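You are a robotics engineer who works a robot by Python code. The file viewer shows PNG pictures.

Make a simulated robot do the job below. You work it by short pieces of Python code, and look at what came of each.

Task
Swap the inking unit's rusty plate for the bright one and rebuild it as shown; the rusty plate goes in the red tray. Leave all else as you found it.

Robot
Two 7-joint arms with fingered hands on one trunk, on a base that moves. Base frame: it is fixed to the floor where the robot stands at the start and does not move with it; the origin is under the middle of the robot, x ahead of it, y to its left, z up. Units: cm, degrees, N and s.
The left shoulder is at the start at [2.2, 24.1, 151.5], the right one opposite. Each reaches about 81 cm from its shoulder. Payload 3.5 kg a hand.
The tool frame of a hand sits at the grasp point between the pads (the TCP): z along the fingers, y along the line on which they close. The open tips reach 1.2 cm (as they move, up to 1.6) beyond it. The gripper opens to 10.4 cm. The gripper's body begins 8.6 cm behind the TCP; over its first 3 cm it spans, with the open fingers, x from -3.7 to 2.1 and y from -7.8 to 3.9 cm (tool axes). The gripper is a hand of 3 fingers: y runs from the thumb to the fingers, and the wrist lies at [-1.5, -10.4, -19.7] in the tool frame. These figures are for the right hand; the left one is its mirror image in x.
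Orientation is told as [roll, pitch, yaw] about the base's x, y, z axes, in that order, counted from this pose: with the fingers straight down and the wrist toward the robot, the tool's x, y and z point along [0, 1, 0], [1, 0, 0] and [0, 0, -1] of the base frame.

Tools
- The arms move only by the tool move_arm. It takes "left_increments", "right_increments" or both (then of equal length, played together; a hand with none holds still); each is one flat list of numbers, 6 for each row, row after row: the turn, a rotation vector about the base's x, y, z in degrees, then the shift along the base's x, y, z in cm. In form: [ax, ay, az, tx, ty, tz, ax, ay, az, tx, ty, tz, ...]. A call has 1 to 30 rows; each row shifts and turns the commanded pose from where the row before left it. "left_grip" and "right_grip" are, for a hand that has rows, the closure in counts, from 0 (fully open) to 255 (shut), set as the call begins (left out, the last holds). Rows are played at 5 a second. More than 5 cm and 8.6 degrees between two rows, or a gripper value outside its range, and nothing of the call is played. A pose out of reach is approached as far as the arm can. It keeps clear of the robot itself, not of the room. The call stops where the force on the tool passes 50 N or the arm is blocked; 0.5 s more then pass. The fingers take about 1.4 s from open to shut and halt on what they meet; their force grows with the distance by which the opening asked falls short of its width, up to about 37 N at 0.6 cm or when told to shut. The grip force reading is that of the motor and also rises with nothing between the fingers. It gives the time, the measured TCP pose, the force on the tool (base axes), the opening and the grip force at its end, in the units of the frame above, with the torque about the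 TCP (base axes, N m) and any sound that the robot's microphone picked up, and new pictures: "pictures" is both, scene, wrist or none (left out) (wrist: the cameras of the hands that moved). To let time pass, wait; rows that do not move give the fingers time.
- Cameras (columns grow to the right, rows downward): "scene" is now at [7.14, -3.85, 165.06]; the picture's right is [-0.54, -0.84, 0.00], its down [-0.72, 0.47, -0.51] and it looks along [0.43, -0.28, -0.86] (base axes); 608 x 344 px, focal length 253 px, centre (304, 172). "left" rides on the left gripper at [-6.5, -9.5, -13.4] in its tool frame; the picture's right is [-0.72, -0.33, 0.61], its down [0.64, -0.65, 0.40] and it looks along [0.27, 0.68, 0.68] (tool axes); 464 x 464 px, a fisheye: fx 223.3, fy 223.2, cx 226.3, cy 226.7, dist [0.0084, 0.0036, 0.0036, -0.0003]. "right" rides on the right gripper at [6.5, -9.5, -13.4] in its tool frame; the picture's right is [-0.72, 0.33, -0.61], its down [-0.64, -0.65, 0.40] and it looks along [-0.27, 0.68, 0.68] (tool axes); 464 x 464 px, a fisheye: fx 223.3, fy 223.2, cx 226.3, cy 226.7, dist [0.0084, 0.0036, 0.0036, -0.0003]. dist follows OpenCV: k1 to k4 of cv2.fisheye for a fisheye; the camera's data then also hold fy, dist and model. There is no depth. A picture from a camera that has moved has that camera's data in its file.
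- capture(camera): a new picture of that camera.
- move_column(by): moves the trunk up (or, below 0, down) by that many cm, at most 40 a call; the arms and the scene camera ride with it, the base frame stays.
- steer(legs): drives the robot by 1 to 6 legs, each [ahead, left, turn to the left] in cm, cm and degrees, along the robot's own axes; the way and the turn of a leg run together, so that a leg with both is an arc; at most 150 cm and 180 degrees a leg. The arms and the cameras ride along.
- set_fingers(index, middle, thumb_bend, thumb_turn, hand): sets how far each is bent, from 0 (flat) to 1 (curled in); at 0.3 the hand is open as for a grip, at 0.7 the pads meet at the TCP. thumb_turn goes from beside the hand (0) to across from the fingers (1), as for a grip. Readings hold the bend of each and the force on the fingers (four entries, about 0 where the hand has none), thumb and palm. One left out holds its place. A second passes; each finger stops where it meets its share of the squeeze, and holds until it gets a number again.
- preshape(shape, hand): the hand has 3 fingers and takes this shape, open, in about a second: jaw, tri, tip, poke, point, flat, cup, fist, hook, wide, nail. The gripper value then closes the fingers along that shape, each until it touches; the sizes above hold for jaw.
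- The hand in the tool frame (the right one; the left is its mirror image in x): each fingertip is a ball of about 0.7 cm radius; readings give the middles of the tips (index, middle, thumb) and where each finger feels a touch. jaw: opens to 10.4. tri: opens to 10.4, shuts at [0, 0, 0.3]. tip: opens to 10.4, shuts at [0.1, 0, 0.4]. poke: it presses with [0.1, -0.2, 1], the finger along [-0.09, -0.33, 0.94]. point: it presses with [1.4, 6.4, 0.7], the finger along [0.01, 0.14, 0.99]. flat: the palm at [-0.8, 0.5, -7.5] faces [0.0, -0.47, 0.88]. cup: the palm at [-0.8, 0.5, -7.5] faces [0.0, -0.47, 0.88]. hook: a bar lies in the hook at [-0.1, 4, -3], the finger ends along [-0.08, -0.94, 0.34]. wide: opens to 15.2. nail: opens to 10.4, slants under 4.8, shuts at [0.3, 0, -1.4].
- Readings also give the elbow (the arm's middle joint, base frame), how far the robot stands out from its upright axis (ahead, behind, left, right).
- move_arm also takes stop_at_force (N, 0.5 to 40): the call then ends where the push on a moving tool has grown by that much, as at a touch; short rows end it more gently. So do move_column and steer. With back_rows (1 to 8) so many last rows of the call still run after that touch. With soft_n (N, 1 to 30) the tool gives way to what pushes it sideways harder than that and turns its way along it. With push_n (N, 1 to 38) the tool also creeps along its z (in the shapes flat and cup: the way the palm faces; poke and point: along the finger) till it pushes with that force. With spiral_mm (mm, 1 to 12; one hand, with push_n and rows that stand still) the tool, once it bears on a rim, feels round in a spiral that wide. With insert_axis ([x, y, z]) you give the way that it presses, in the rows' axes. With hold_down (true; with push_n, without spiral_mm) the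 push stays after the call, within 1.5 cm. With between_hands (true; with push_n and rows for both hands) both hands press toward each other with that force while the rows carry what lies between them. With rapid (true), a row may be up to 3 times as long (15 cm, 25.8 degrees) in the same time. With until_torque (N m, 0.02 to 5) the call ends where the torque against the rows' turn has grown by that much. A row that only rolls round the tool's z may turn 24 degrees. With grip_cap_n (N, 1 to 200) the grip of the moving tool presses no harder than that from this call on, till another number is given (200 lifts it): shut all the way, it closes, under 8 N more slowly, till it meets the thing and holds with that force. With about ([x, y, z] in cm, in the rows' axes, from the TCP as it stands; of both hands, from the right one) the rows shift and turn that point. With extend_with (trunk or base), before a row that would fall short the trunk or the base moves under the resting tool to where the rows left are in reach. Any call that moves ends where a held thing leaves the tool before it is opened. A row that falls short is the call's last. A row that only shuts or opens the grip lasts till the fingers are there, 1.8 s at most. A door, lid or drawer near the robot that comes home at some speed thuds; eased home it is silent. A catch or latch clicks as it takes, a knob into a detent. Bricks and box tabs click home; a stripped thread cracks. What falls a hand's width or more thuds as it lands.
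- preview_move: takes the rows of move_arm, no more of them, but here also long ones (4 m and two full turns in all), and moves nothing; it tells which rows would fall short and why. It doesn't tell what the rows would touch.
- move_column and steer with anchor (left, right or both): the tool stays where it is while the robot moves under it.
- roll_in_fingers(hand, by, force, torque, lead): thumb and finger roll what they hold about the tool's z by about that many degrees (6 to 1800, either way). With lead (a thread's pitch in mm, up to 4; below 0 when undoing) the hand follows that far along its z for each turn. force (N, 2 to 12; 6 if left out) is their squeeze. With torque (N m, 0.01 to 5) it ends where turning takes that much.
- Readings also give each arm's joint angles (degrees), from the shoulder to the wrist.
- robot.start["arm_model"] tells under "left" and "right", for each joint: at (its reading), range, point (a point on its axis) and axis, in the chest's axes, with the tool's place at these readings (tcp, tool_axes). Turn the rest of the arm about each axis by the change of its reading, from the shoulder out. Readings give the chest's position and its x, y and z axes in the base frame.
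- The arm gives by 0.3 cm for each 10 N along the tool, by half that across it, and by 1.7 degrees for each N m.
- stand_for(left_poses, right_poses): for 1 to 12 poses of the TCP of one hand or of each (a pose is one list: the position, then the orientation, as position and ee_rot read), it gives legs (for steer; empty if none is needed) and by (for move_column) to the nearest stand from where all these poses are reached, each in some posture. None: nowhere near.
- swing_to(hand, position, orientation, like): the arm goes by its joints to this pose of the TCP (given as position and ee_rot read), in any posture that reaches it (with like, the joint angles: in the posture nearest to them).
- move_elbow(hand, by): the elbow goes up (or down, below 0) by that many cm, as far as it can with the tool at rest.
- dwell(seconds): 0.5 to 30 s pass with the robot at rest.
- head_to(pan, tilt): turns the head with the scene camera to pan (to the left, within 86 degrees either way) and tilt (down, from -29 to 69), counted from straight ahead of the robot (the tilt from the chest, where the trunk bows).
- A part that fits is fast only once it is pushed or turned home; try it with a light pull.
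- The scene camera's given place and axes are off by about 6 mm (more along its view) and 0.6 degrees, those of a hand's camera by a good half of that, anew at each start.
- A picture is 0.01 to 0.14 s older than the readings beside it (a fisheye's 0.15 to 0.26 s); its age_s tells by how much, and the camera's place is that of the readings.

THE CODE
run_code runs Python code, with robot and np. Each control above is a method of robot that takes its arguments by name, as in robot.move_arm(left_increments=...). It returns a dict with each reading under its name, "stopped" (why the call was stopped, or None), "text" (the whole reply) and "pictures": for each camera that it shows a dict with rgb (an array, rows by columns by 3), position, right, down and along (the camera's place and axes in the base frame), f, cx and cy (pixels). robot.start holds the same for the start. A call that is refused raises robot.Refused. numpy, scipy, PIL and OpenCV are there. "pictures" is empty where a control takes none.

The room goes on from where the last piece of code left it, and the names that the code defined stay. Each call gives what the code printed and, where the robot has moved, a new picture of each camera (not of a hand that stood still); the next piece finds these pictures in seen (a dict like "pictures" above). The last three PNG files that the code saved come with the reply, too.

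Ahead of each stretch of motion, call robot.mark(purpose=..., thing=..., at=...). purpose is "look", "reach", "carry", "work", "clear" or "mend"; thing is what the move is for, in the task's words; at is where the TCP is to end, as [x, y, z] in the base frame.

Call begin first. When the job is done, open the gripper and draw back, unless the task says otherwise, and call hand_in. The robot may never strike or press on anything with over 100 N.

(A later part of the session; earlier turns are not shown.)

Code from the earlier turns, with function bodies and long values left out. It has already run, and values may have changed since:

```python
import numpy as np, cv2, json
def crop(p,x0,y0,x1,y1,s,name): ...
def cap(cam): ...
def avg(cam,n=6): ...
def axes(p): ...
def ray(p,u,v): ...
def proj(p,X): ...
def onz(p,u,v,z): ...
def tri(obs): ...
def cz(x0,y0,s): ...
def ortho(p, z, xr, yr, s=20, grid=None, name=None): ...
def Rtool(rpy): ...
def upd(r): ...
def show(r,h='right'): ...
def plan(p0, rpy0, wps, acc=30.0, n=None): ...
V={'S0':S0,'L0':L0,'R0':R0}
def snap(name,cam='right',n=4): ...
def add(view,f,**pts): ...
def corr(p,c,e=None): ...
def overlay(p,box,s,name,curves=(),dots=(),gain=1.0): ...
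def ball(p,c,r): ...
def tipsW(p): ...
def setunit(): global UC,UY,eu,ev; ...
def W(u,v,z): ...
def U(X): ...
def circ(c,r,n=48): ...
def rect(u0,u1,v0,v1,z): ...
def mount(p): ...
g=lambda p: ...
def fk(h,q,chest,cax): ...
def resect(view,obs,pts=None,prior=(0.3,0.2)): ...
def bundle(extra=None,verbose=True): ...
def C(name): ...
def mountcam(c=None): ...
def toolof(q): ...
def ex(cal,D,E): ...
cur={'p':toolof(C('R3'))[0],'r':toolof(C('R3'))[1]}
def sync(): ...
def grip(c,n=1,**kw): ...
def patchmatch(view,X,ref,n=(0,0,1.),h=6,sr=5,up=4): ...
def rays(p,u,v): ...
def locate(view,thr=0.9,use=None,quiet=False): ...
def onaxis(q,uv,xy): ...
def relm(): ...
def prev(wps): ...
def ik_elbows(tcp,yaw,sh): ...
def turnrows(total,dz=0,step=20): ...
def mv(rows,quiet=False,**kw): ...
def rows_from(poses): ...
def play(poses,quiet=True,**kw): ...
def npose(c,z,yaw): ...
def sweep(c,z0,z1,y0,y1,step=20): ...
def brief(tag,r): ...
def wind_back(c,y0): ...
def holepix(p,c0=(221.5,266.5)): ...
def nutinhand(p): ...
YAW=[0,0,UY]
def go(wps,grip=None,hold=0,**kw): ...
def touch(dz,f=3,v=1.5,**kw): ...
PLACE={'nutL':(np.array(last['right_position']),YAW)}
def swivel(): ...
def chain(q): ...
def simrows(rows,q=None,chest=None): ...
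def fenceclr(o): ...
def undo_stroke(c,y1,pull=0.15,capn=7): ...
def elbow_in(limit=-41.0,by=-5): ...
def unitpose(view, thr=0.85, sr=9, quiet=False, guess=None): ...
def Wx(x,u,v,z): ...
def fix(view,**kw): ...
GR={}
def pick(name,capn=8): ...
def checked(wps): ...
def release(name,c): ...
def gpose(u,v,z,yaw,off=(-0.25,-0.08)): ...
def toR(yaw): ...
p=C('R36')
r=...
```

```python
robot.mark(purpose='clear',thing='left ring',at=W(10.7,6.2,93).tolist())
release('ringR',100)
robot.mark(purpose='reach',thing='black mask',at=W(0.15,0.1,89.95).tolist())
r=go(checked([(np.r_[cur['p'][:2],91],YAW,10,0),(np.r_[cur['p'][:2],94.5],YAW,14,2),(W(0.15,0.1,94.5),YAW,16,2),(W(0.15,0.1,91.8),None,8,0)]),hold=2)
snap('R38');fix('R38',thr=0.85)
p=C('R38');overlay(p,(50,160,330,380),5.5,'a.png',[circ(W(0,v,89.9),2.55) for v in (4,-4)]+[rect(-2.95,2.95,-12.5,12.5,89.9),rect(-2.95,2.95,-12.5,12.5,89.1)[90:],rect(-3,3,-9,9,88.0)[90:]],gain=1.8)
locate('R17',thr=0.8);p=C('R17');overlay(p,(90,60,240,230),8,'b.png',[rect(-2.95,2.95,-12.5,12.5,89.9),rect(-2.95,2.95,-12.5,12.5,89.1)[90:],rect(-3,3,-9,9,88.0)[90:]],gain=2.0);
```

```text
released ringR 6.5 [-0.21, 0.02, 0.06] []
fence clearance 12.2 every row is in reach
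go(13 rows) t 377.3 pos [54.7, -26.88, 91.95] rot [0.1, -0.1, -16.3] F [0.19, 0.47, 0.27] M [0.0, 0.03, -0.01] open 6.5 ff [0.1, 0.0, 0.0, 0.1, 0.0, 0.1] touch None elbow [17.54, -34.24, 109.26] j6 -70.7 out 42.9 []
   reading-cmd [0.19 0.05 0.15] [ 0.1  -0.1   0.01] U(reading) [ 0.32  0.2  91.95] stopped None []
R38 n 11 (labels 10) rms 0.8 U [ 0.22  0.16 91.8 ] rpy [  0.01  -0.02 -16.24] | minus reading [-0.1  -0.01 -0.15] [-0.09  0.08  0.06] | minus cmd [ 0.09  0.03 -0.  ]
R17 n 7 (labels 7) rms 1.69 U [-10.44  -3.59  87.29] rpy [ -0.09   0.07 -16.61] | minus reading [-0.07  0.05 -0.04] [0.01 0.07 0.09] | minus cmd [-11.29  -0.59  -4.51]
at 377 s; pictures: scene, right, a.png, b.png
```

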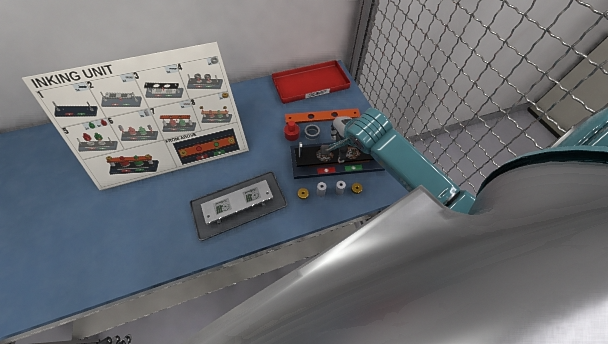

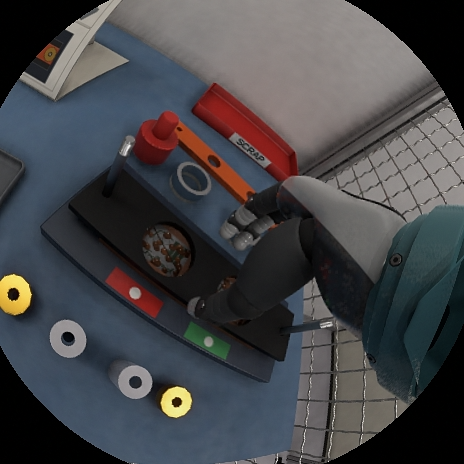

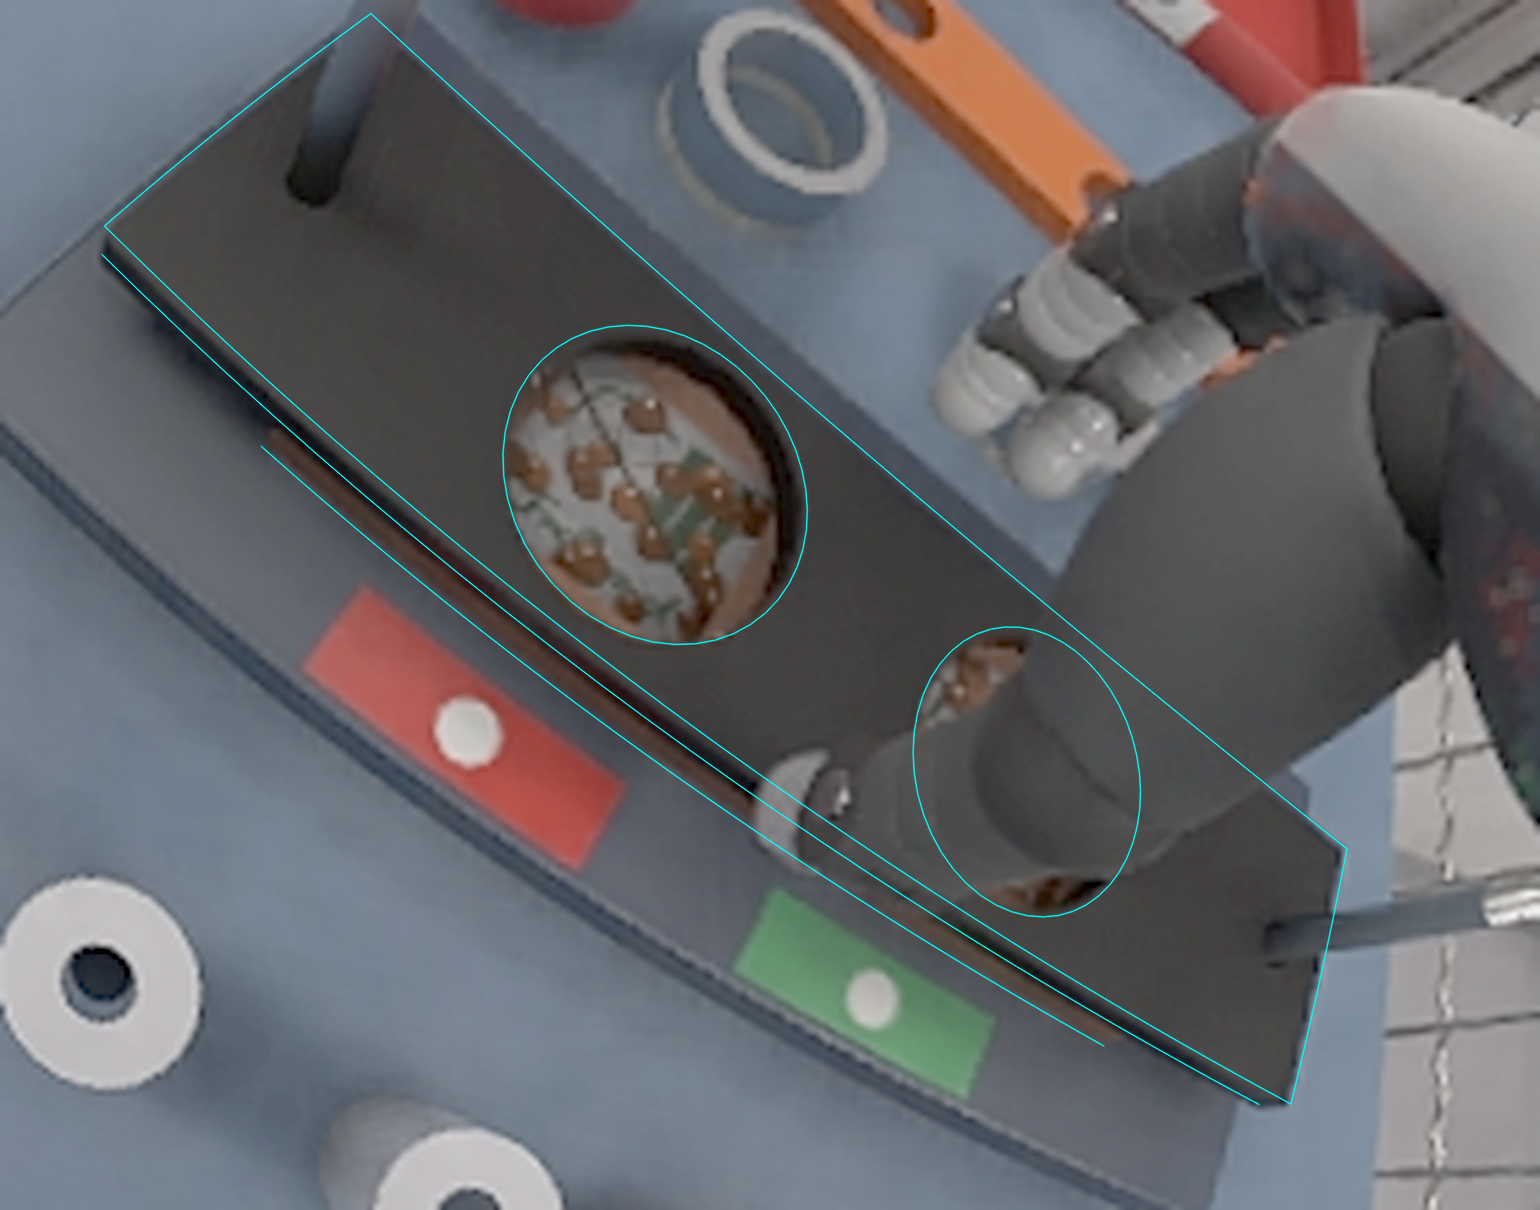

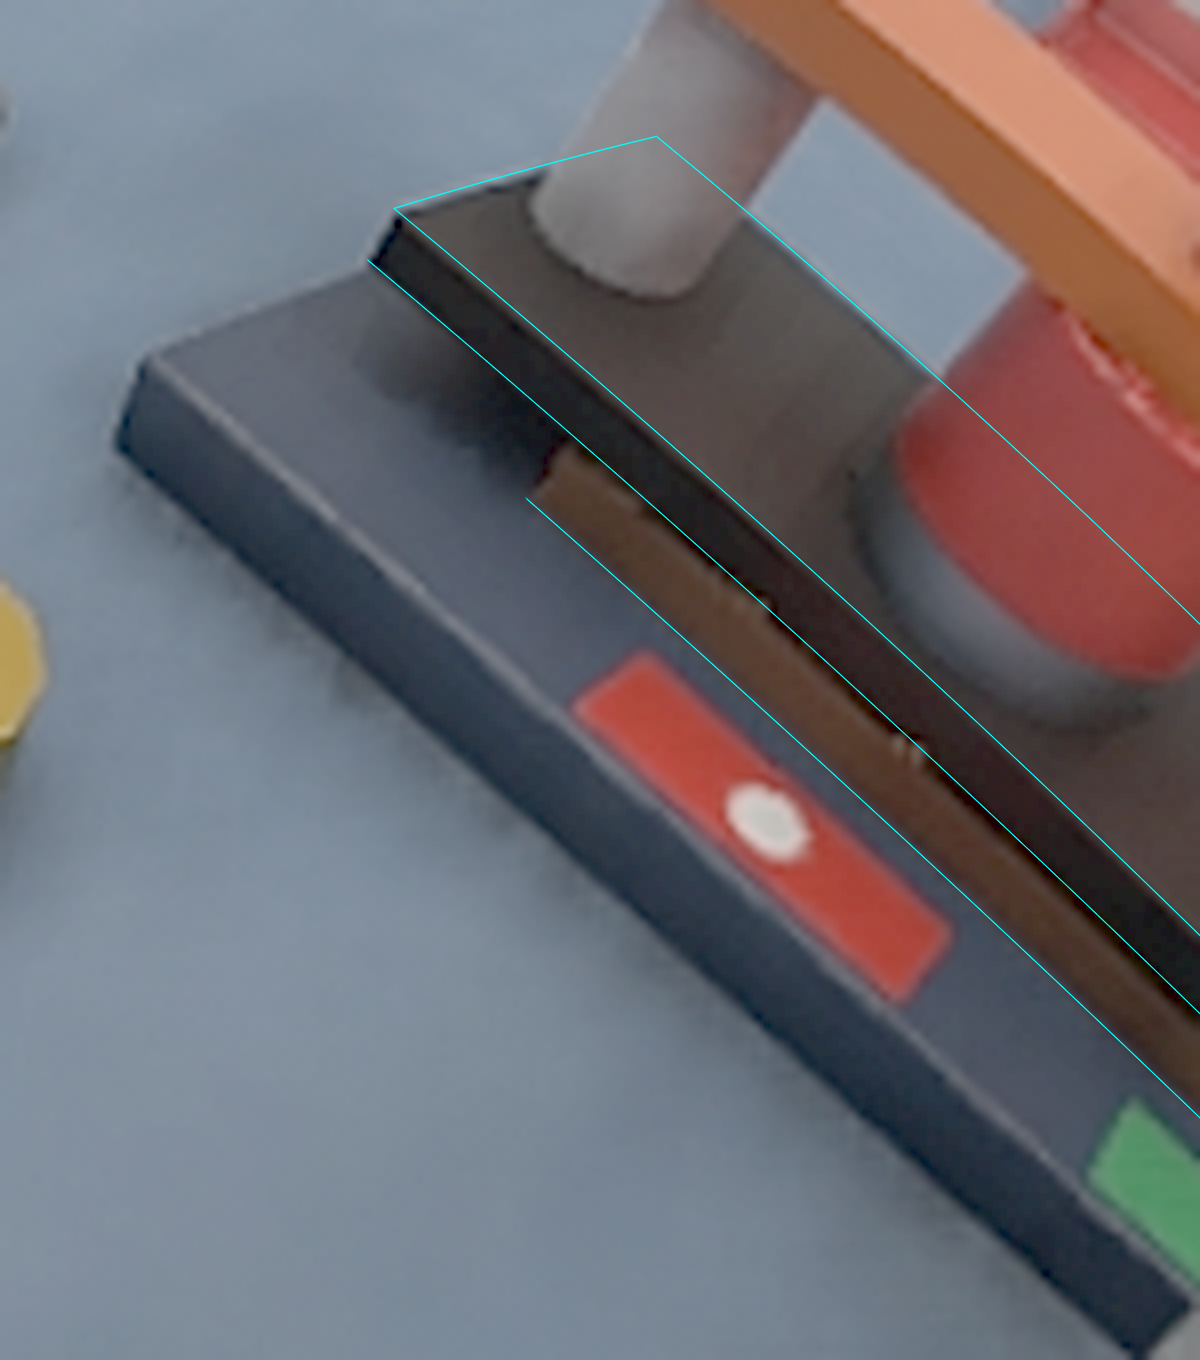

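```python
r=go([(W(0.15,0.1,91.2),YAW,2,0),(W(0.15,0.1,89.8),YAW,3,0)],grip=76,stop_at_force=6)
assert not r['stopped']
r=pick('mask',14);locate('Rg_mask',thr=0.85)
assert 5.0<r['right_opening']<6.1
robot.mark(purpose='carry',thing='black mask',at=(cur['p']+[0,0,8]).tolist())
r=go([(cur['p']+[0,0,2.5],None,2.5,0)],hold=2,stop_at_force=12)
snap('R39');locate('R39',thr=0.85)
overlay(C('R39'),(40,150,330,390),5,'a.png',[],gain=1.8);
```

```text
go(4 rows) t 378.6 pos [54.49, -26.86, 89.77] rot [0.1, -0.1, -16.4] F [-0.3, 0.2, 0.4] M [0.0, -0.02, 0.03] open 7.51 ff [0.0, 0.0, 0.1, 0.1, 0.0, 0.0] touch None elbow [17.13, -33.51, 108.77] j6 -66.9 out 42.3 []
   reading-cmd [-0.02  0.07 -0.03] [ 0.1  -0.1  -0.09] U(reading) [ 0.11  0.16 89.77] stopped None []
grip mask t 380.0 pos [54.42, -26.8, 89.83] rot [0.1, -0.2, -16.3] F [0.43, -0.32, -0.09] M [-0.02, -0.02, 0.03] open 5.93 ff [1.1, 0.4, 0.0, 0.0, 0.3, 0.0] touch [[0.63, 2.76, 0.39], [-1.07, 2.85, 0.4], None] elbow [17.13, -33.51, 108.77] j6 -66.9 out 42.3 []
   tips [[0.58, 3.4, 0.38], [-1.05, 3.39, 0.38], [-0.02, -4.06, 0.24]]
Rg_mask n 10 (labels 10) rms 1.9 U [ 0.06  0.17 89.77] rpy [  0.05  -0.11 -16.19] | minus reading [ 0.02 -0.03 -0.06] [-0.05  0.09  0.11] | minus cmd [-0.07  0.1  -0.03]
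go(8 rows) t 381.7 pos [54.59, -26.86, 92.25] rot [0.1, -0.2, -16.3] F [1.17, 0.13, -1.27] M [0.01, 0.0, -0.01] open 5.41 ff [8.8, 6.2, 0.1, 0.0, 12.7, 0.1] touch [[0.55, 2.77, 0.39], [-1.05, 2.88, 0.43], [0.09, -3.18, 0.34]] elbow [17.54, -34.29, 109.31] j6 -71.6 out 43.0 []
   reading-cmd [ 0.08  0.07 -0.05] [ 0.1  -0.2   0.01] U(reading) [ 0.21  0.19 92.25] stopped None []
R39 n 11 (labels 10) rms 0.68 U [ 0.09  0.13 92.24] rpy [ -0.01  -0.15 -16.26] | minus reading [-0.13 -0.02 -0.01] [-0.11  0.05  0.04] | minus cmd [-0.05  0.05 -0.06]
at 382 s; pictures: scene, right, a.png
```

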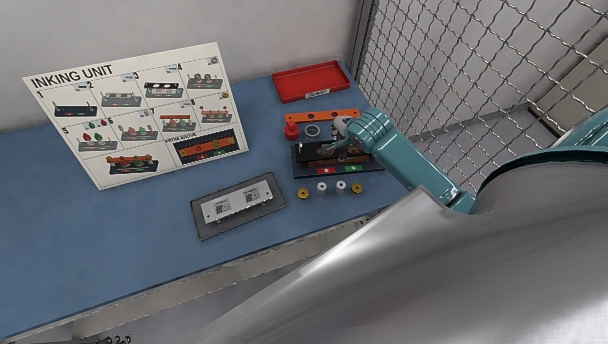

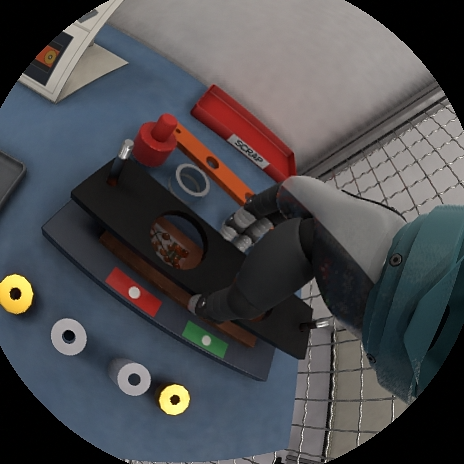

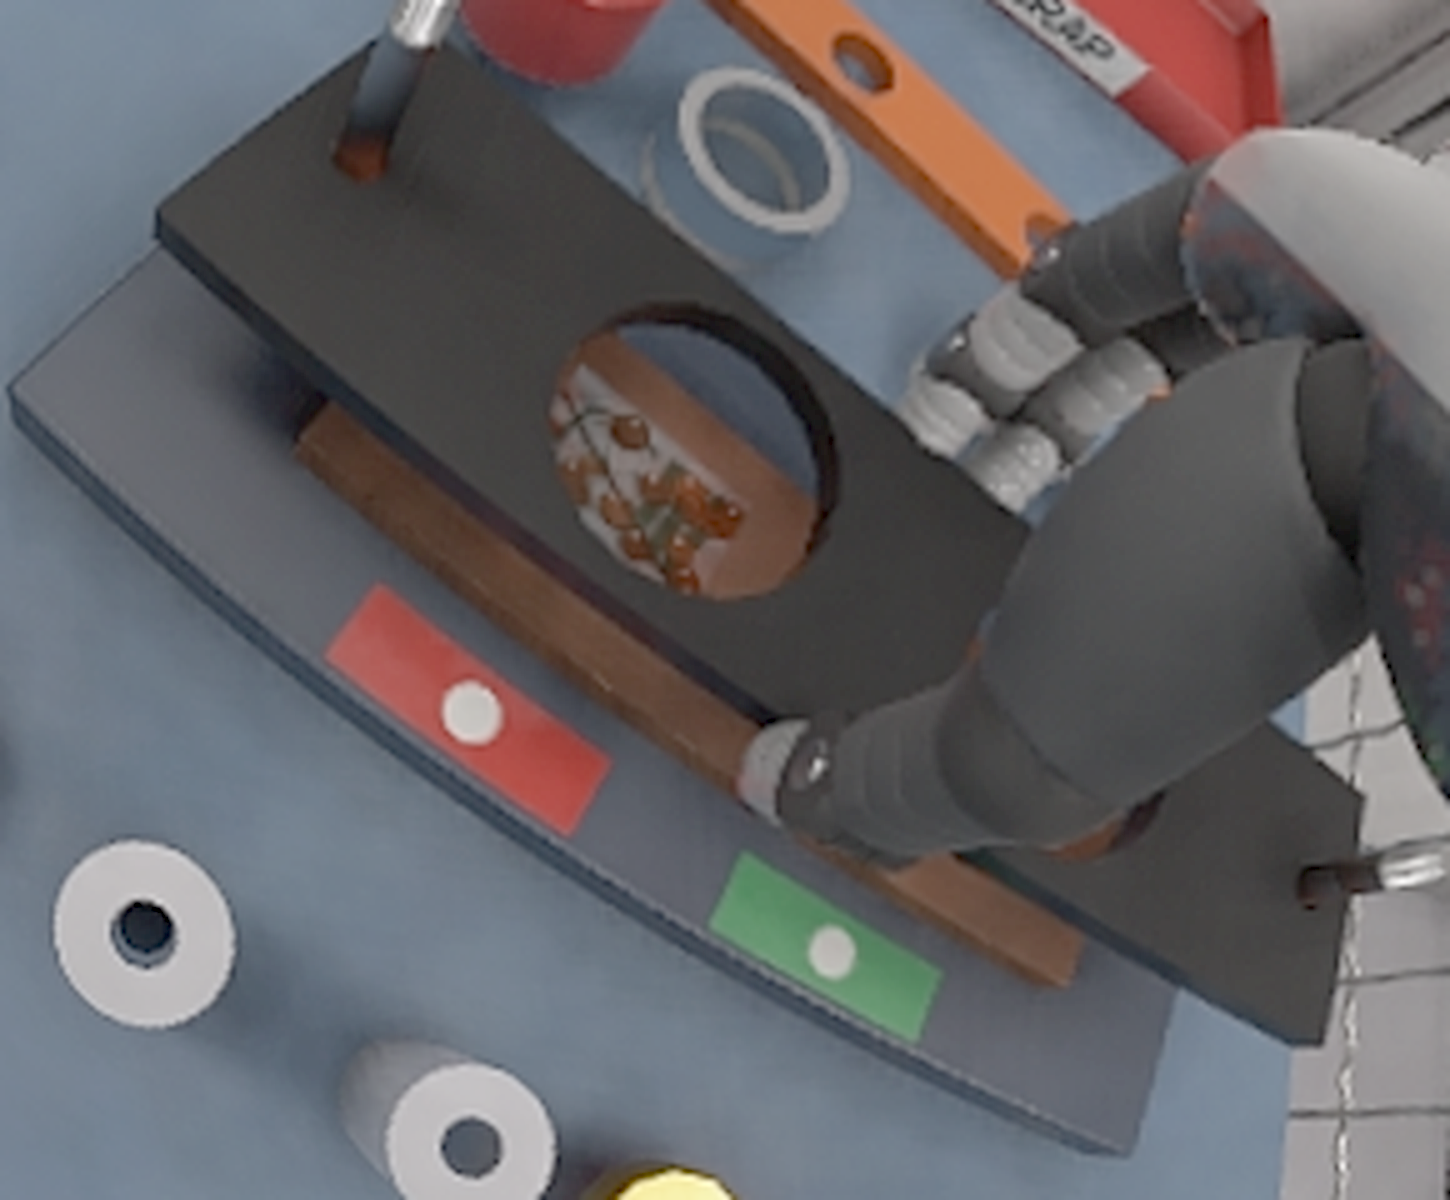

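```python
def pick(name,capn=8):
    r=mv(np.zeros((1,6)),right_grip=255,grip_cap_n=capn,quiet=True)
    if r['right_finger forces'][4]<0.45*capn: r=mv(np.zeros((2,6)),quiet=True)
    brief('grip '+name,r);print('   tips',r['right_fingertips'])
    p=snap('Rg_'+name);GR[name]=dict(cur=cur['p'].copy(),r=r)
    return r
r=go([(np.r_[cur['p'][:2],97.7],None,2.5,0)],hold=2,stop_at_force=12)
assert not r['stopped']
snap('R40');locate('R40',thr=0.85)
overlay(C('R40'),(40,150,330,390),5,'a.png',[circ(W(0,v,96.15),0.36) for v in (10.97,-10.97)],gain=1.8)
bp=U(PLACE['bar'][0]);print(bp)
robot.mark(purpose='carry',thing='black mask',at=W(17.6,1.65,88.1).tolist())
r=go(checked([(cur['p']+[0,0,1.4],YAW,6,0.7),(W(17.65,1.65,98),YAW,16,3),(W(17.65,1.65,89.0),YAW,12,0)]))
if not r['stopped'] and r['right_opening']>5: r=touch(-1.6,3.5)
snap('R41');overlay(C('R41'),(40,120,330,390),4,'b.png',[],gain=1.5);
```

```text
go(13 rows) t 384.5 pos [54.48, -26.95, 97.71] rot [0.1, -0.1, -16.4] F [0.04, 0.22, -0.71] M [-0.02, 0.01, 0.03] open 5.4 ff [8.2, 5.4, 0.0, 0.1, 13.7, 0.0] touch [[0.61, 2.77, 0.42], [-1.11, 2.85, 0.41], [0.07, -3.23, 0.3]] elbow [19.24, -34.55, 109.8] j6 -82.2 out 44.2 []
   reading-cmd [-0.03 -0.02  0.01] [ 0.1  -0.1  -0.09] U(reading) [ 0.13  0.07 97.71] stopped None []
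R40 n 15 (labels 10) rms 0.41 U [ 0.09  0.09 97.64] rpy [  0.04  -0.09 -16.31] | minus reading [-0.03  0.03 -0.07] [-0.06  0.01  0.09] | minus cmd [-0.06  0.01 -0.06]
[17.78  1.64 87.14]
fence clearance 11.6 every row is in reach
go(12 rows) t 387.3 pos [71.81, -30.35, 88.9] rot [0.1, -0.1, -16.3] F [-0.4, -0.1, -0.9] M [-0.02, 0.01, 0.0] open 5.4 ff [8.1, 5.3, 0.0, 0.0, 13.5, 0.1] touch [[0.64, 2.8, 0.43], [-1.14, 2.87, 0.41], [0.09, -3.19, 0.31]] elbow [33.44, -30.12, 112.32] j6 -53.4 out 46.9 []
   reading-cmd [ 0.07  0.01 -0.1 ] [ 0.1  -0.1   0.01] U(reading) [17.72  1.67 88.9 ] stopped None []
touch t 389.2 pos [71.76, -30.22, 87.73] rot [0.1, -0.2, -16.4] F [0.3, 0.2, 0.5] M [-0.02, 0.01, -0.02] open 5.27 ff [8.2, 5.5, 0.0, 0.1, 13.5, 0.1] touch [[0.61, 2.74, 0.41], [-1.01, 2.73, 0.41], [0.0, -3.32, 0.26]] elbow [33.43, -29.75, 112.53] j6 -50.9 out 46.7 []
   stopped stopped in row 6 (right hand): the force on the tool changed by as much as was asked; the commanded pose now lies on the row's line, as far along as the tool got [('stopped in row 6 (right hand)', "the force on the tool changed by as much as was asked; the commanded pose now lies on the row's line, as far along as the tool got")]
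at 389 s; pictures: scene, right, a.png, b.png
```

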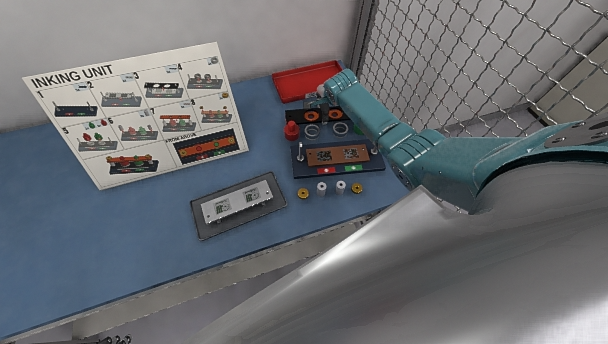

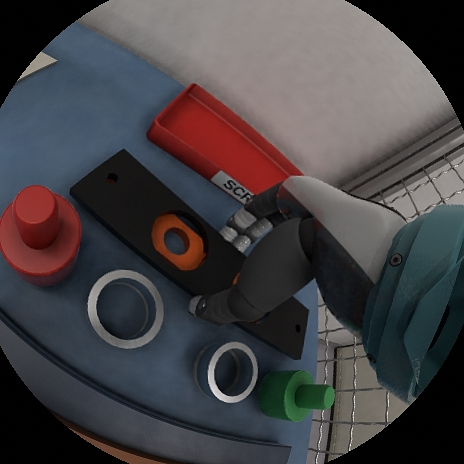

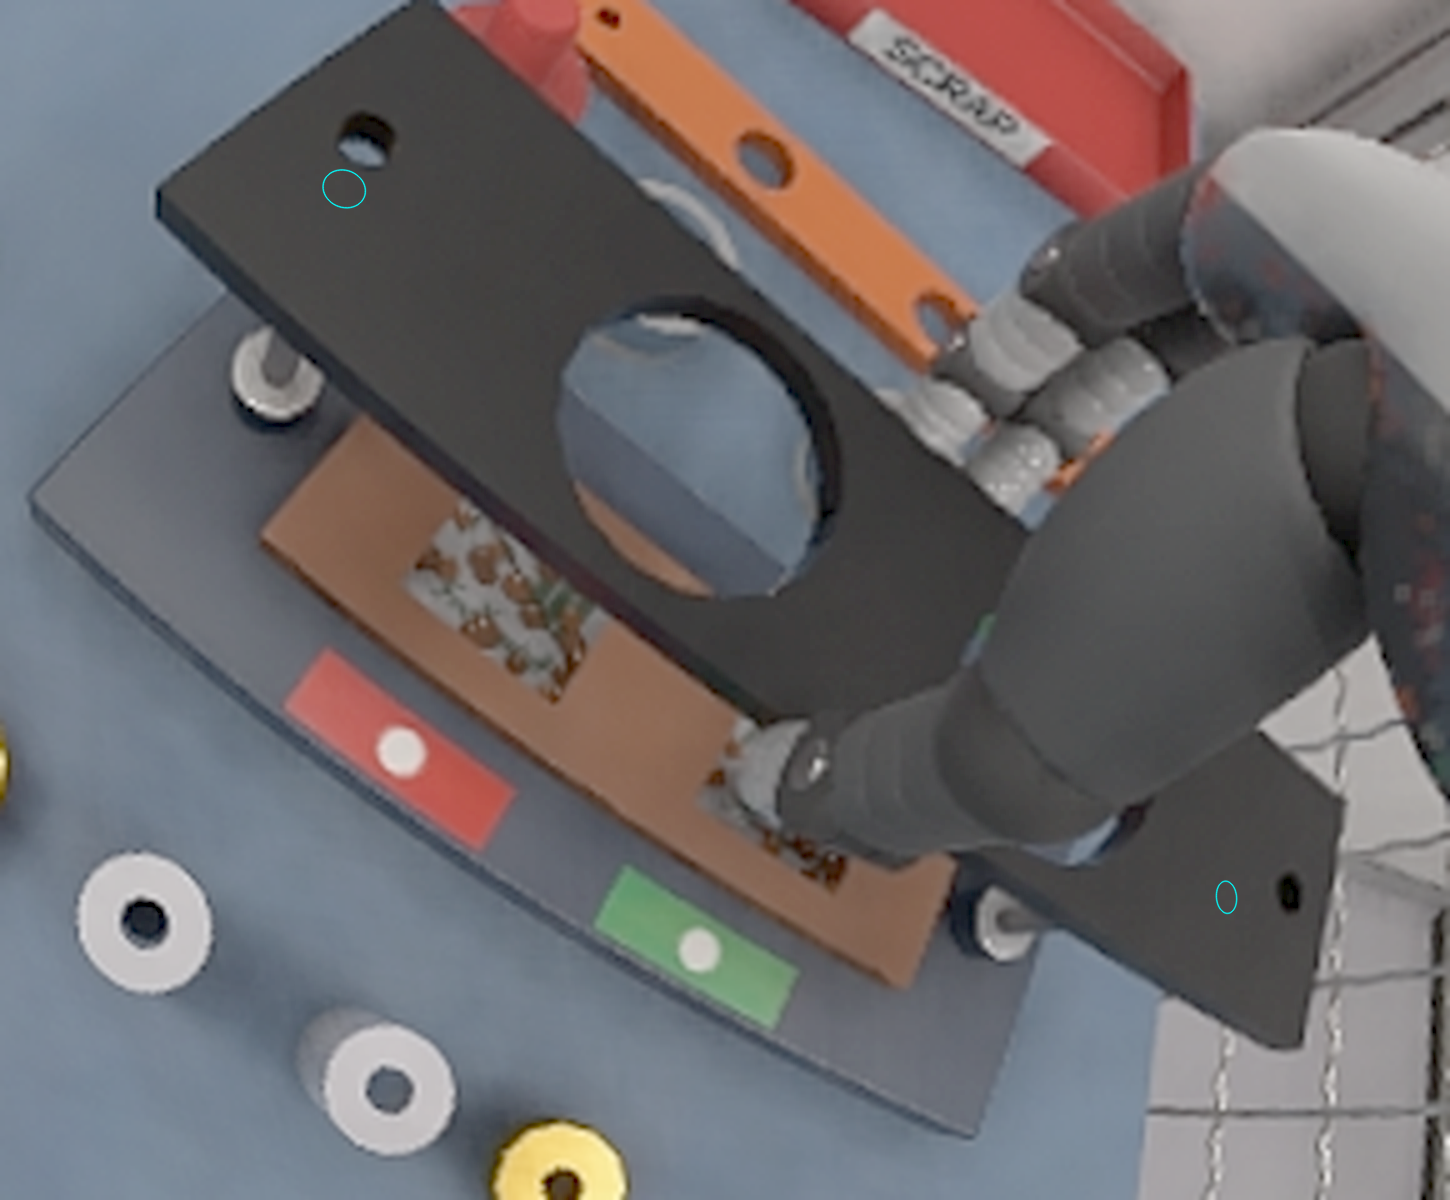

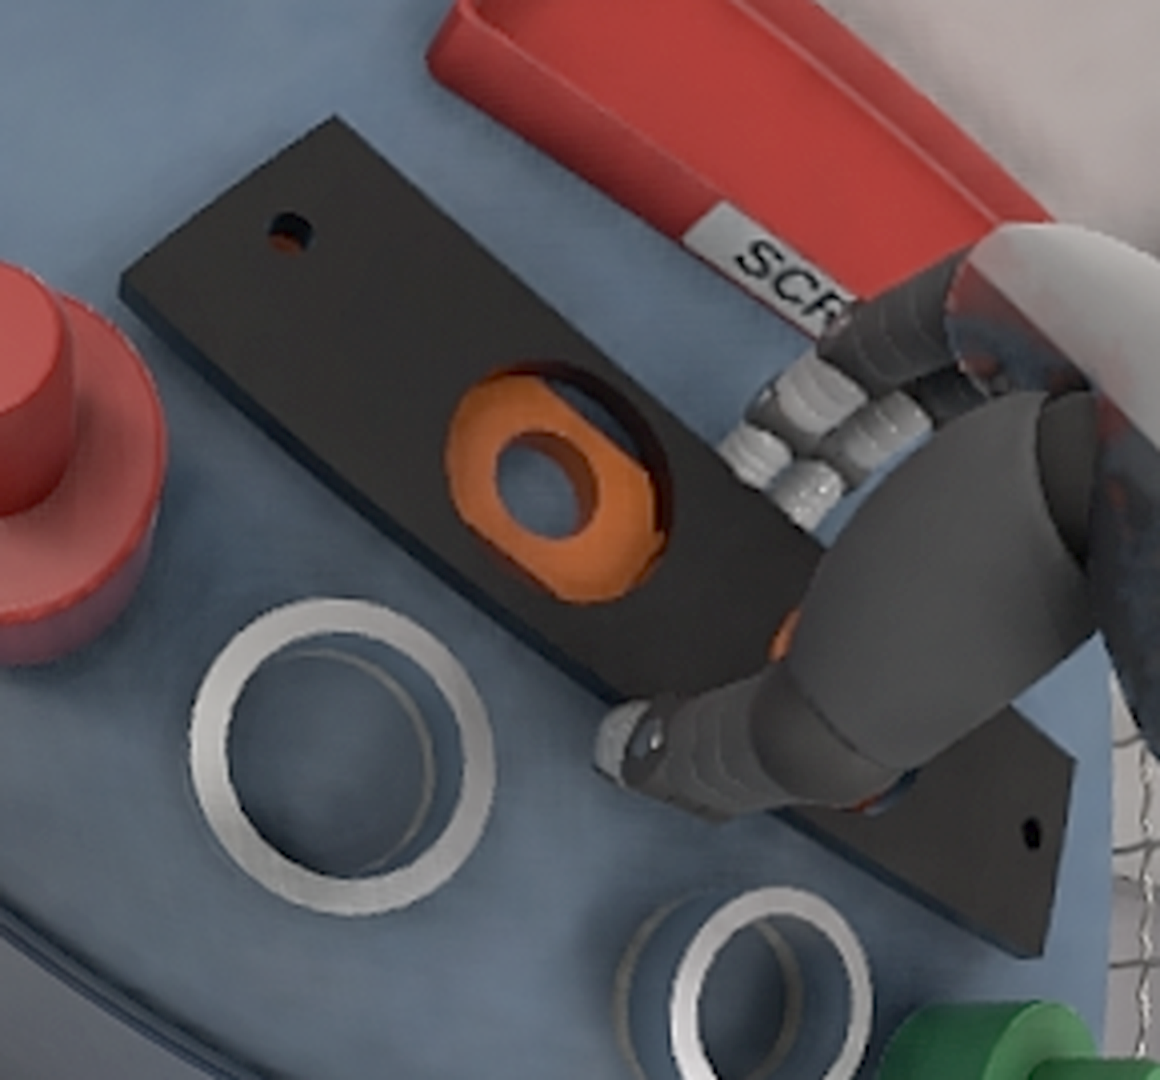

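```python
robot.mark(purpose='clear',thing='black mask',at=W(17.6,1.65,93).tolist())
release('mask',78)
robot.mark(purpose='reach',thing='rusty plate',at=W(0.15,0.1,88.8).tolist())
r=go(checked([(np.r_[cur['p'][:2],94.5],YAW,12,2.5),(W(0.15,0.1,94.5),YAW,18,1.5),(W(0.15,0.1,92),None,8,0)]),hold=2)
snap('R42');fix('R42',thr=0.85)
p=C('R42');overlay(p,(70,170,330,380),6,'a.png',[rect(-2.95,2.95,-9,9,88.75),rect(-2.95,2.95,-9,9,87.95)[90:]],gain=1.5)
S8=snap('S8','scene');crop(S8,280,110,400,200,9,'c.png')
```

```text
released mask 6.97 [0.14, -0.06, 0.12] []
fence clearance 12.6 every row is in reach
go(14 rows) t 393.4 pos [54.64, -26.81, 91.98] rot [0.1, -0.1, -16.4] F [0.29, 0.16, -0.21] M [-0.03, 0.01, 0.0] open 6.97 ff [0.1, 0.0, 0.0, 0.0, 0.0, 0.0] touch None elbow [17.4, -33.46, 108.81] j6 -71.0 out 41.9 []
   reading-cmd [ 0.13  0.12 -0.02] [ 0.1  -0.1  -0.09] U(reading) [ 0.24  0.25 91.98] stopped None []
R42 n 10 (labels 9) rms 0.73 U [ 0.17  0.15 91.95] rpy [  0.1   -0.1  -16.25] | minus reading [-0.09 -0.08 -0.03] [0.   0.   0.15] | minus cmd [ 0.04  0.04 -0.05]
at 393 s; pictures: scene, right, a.png, c.png
```

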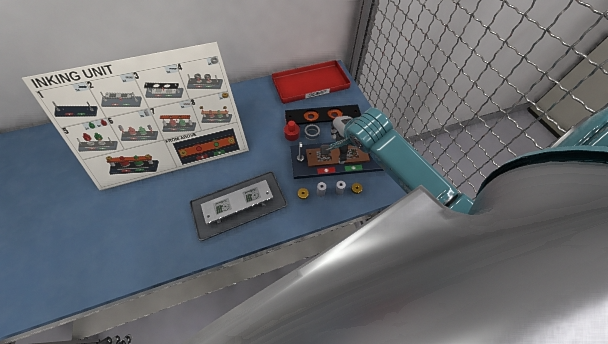

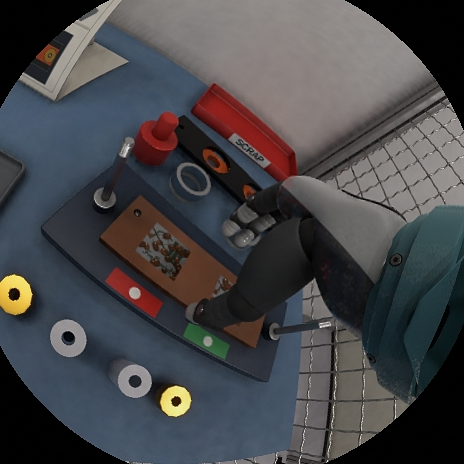

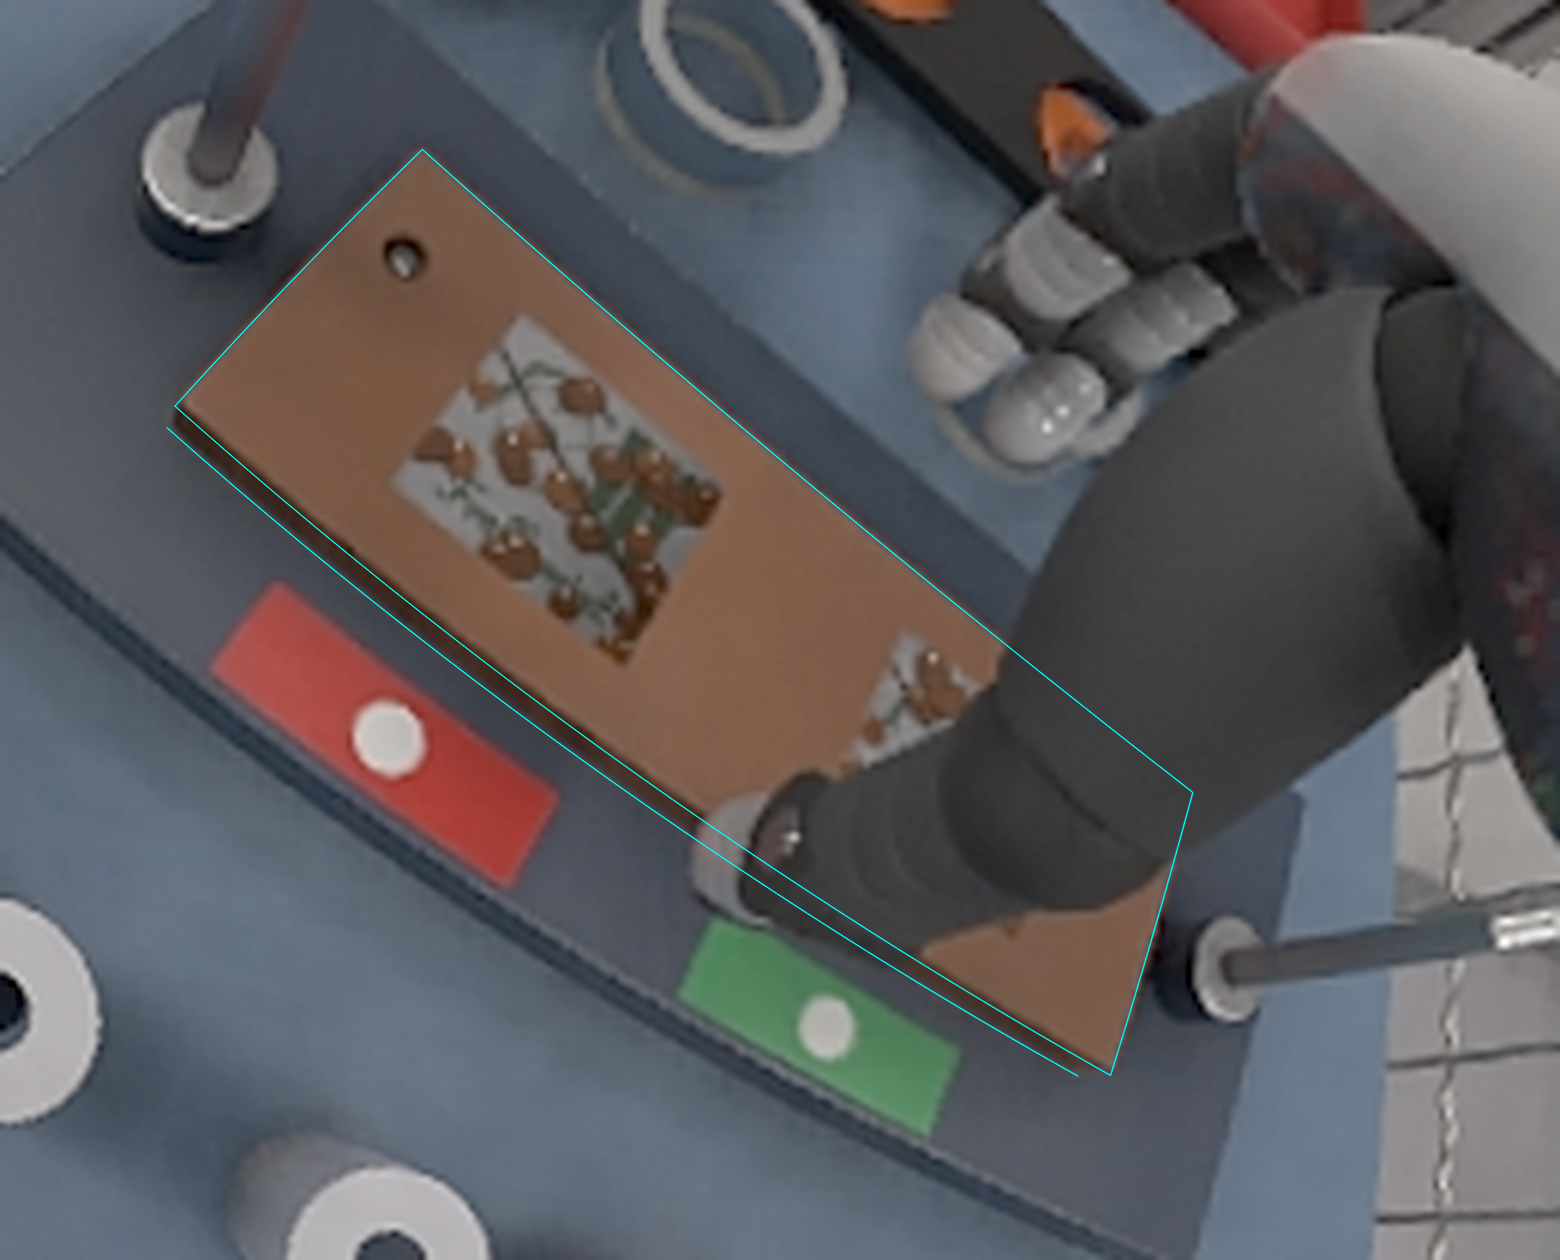

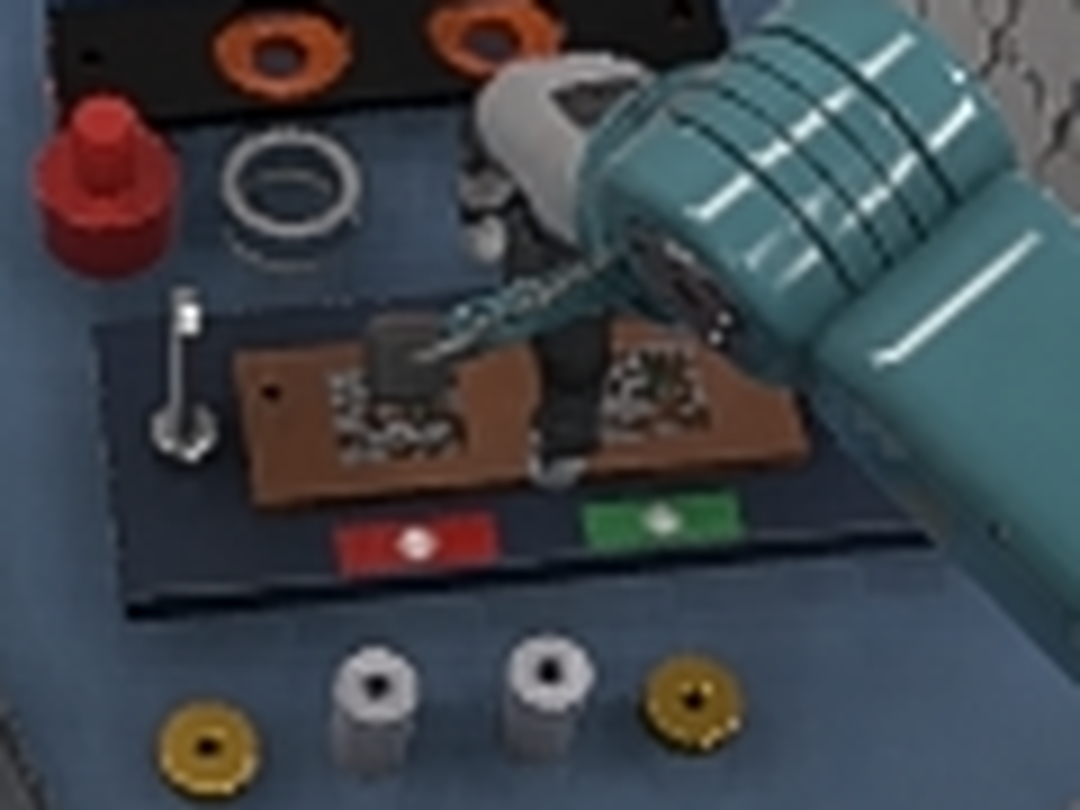

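```python
print('hole',U(onz(C('R42'),*cz(70,170,6)(405,258),88.78)))
r=go([(W(0.15,0.1,89.5),YAW,5,0)],grip=74)
r=touch(-0.9,2.5,v=1.0)
r=pick('rusty',22);locate('Rg_rusty',thr=0.85)
overlay(C('Rg_rusty'),(70,150,330,380),5,'a.png',[rect(-2.95,2.95,-9,9,88.78)],gain=1.5);
```

```text
hole [ 1.21  8.   88.78]
go(3 rows) t 394.4 pos [54.52, -26.93, 89.61] rot [0.1, -0.1, -16.3] F [0.1, -0.4, 0.3] M [-0.01, -0.01, -0.01] open 7.16 ff [0.1, 0.0, 0.0, 0.0, 0.1, 0.0] touch None elbow [17.16, -33.2, 108.8] j6 -66.3 out 41.6 []
   reading-cmd [ 0.01 -0.    0.11] [ 0.1  -0.1   0.01] U(reading) [ 0.16  0.1  89.61] stopped None []
touch t 396.0 pos [54.62, -26.89, 88.94] rot [0.1, -0.2, -16.4] F [0.1, -0.8, 1.0] M [-0.01, -0.04, 0.01] open 7.16 ff [0.0, 0.7, 0.0, 0.0, 0.0, 0.0] touch [None, [-0.72, 4.32, 1.26], None] elbow [17.18, -32.89, 108.68] j6 -65.2 out 41.4 []
   stopped stopped in row 5 (right hand): the force on the tool changed by as much as was asked; the commanded pose now lies on the row's line, as far along as the tool got [('stopped in row 5 (right hand)', "the force on the tool changed by as much as was asked; the commanded pose now lies on the row's line, as far along as the tool got")]
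grip rusty t 397.9 pos [54.61, -26.89, 88.94] rot [0.1, -0.1, -16.4] F [1.65, -0.56, -0.15] M [0.03, 0.02, -0.02] open 4.93 ff [14.8, 8.1, 0.0, 0.0, 21.7, 0.1] touch [[0.55, 2.7, 0.4], [-1.15, 2.71, 0.41], [-0.03, -3.14, 0.29]] elbow [17.18, -32.89, 108.68] j6 -65.3 out 41.5 []
   tips [[0.57, 3.08, 0.37], [-1.12, 3.18, 0.42], [-0.02, -3.62, 0.33]]
Rg_rusty n 8 (labels 8) rms 0.78 U [ 0.14  0.13 89.01] rpy [  0.03  -0.09 -16.3 ] | minus reading [-0.1  -0.    0.07] [-0.07  0.01  0.1 ] | minus cmd [-0.    0.04  0.07]
at 398 s; pictures: scene, right, a.png
```

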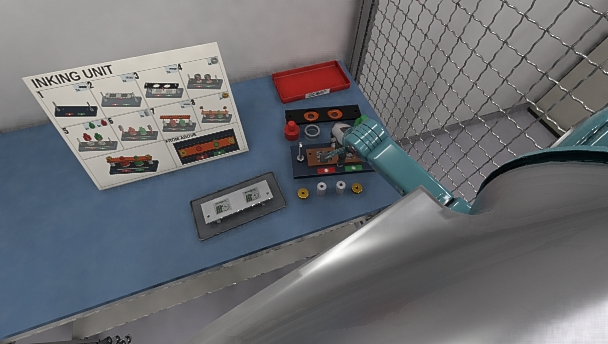

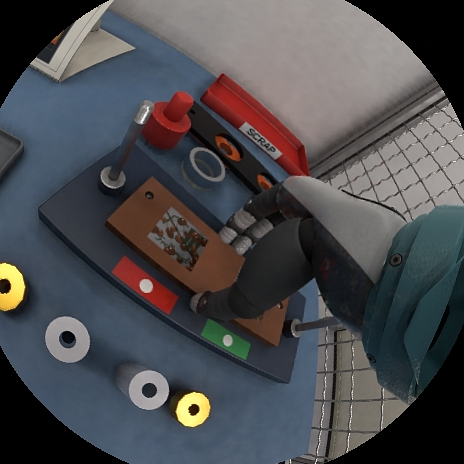

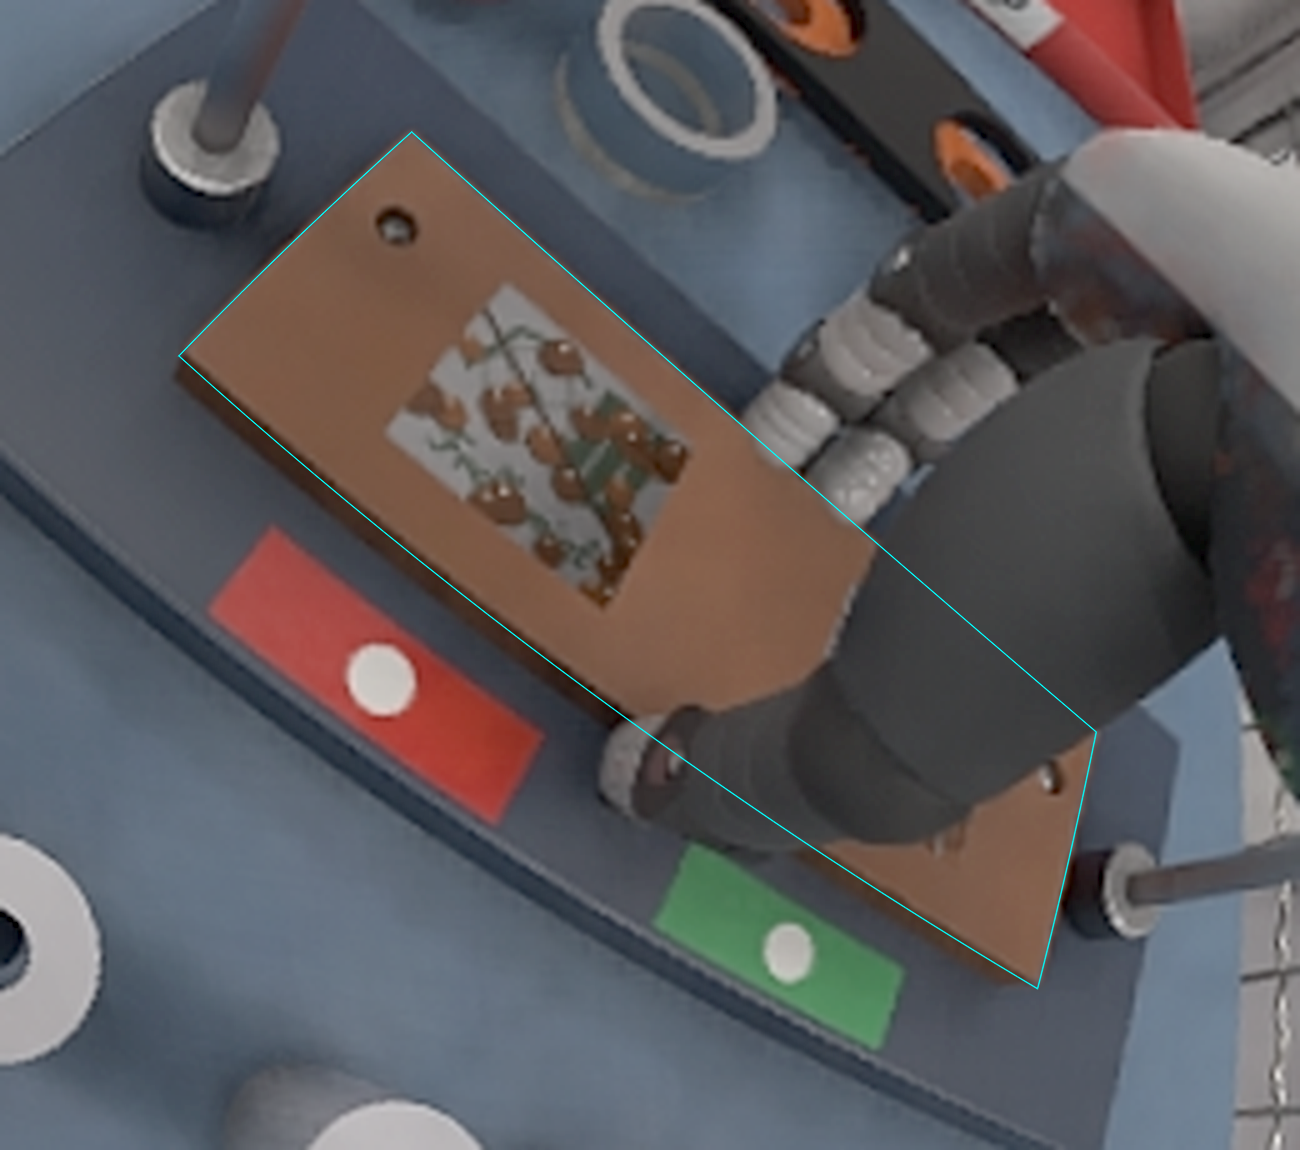

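```python
robot.mark(purpose='carry',thing='rusty plate',at=W(0.15,0.1,95).tolist())
r=go([(cur['p']+[0,0,1.8],None,1.5,0)],hold=2,stop_at_force=18)
snap('R43');locate('R43',thr=0.85)
overlay(C('R43'),(70,150,330,380),4,'a.png',[],gain=1.5)
crop(V['R26'],35,15,215,125,8,'b.png');crop(V['R14'],110,55,260,170,9,'c.png')
```

```text
go(8 rows) t 399.8 pos [54.52, -26.99, 90.8] rot [-0.5, 0.1, -16.3] F [0.03, 0.14, -8.25] M [-0.01, -0.02, -0.02] open 4.85 ff [14.0, 7.7, 0.0, 0.0, 21.8, 0.0] touch [[0.63, 2.68, 0.44], [-1.16, 2.73, 0.4], [0.01, -3.14, 0.28]] elbow [17.0, -33.18, 109.01] j6 -69.3 out 41.9 []
   reading-cmd [ 0.01 -0.06  0.06] [-0.5   0.1   0.01] U(reading) [ 0.18  0.04 90.8 ] stopped None []
R43 n 9 (labels 9) rms 0.69 U [ 0.12  0.05 90.72] rpy [ -0.39   0.17 -16.24] | minus reading [-0.05  0.02 -0.08] [0.11 0.07 0.06] | minus cmd [-0.04 -0.05 -0.02]
at 400 s; pictures: scene, right, a.png, b.png, c.png
```

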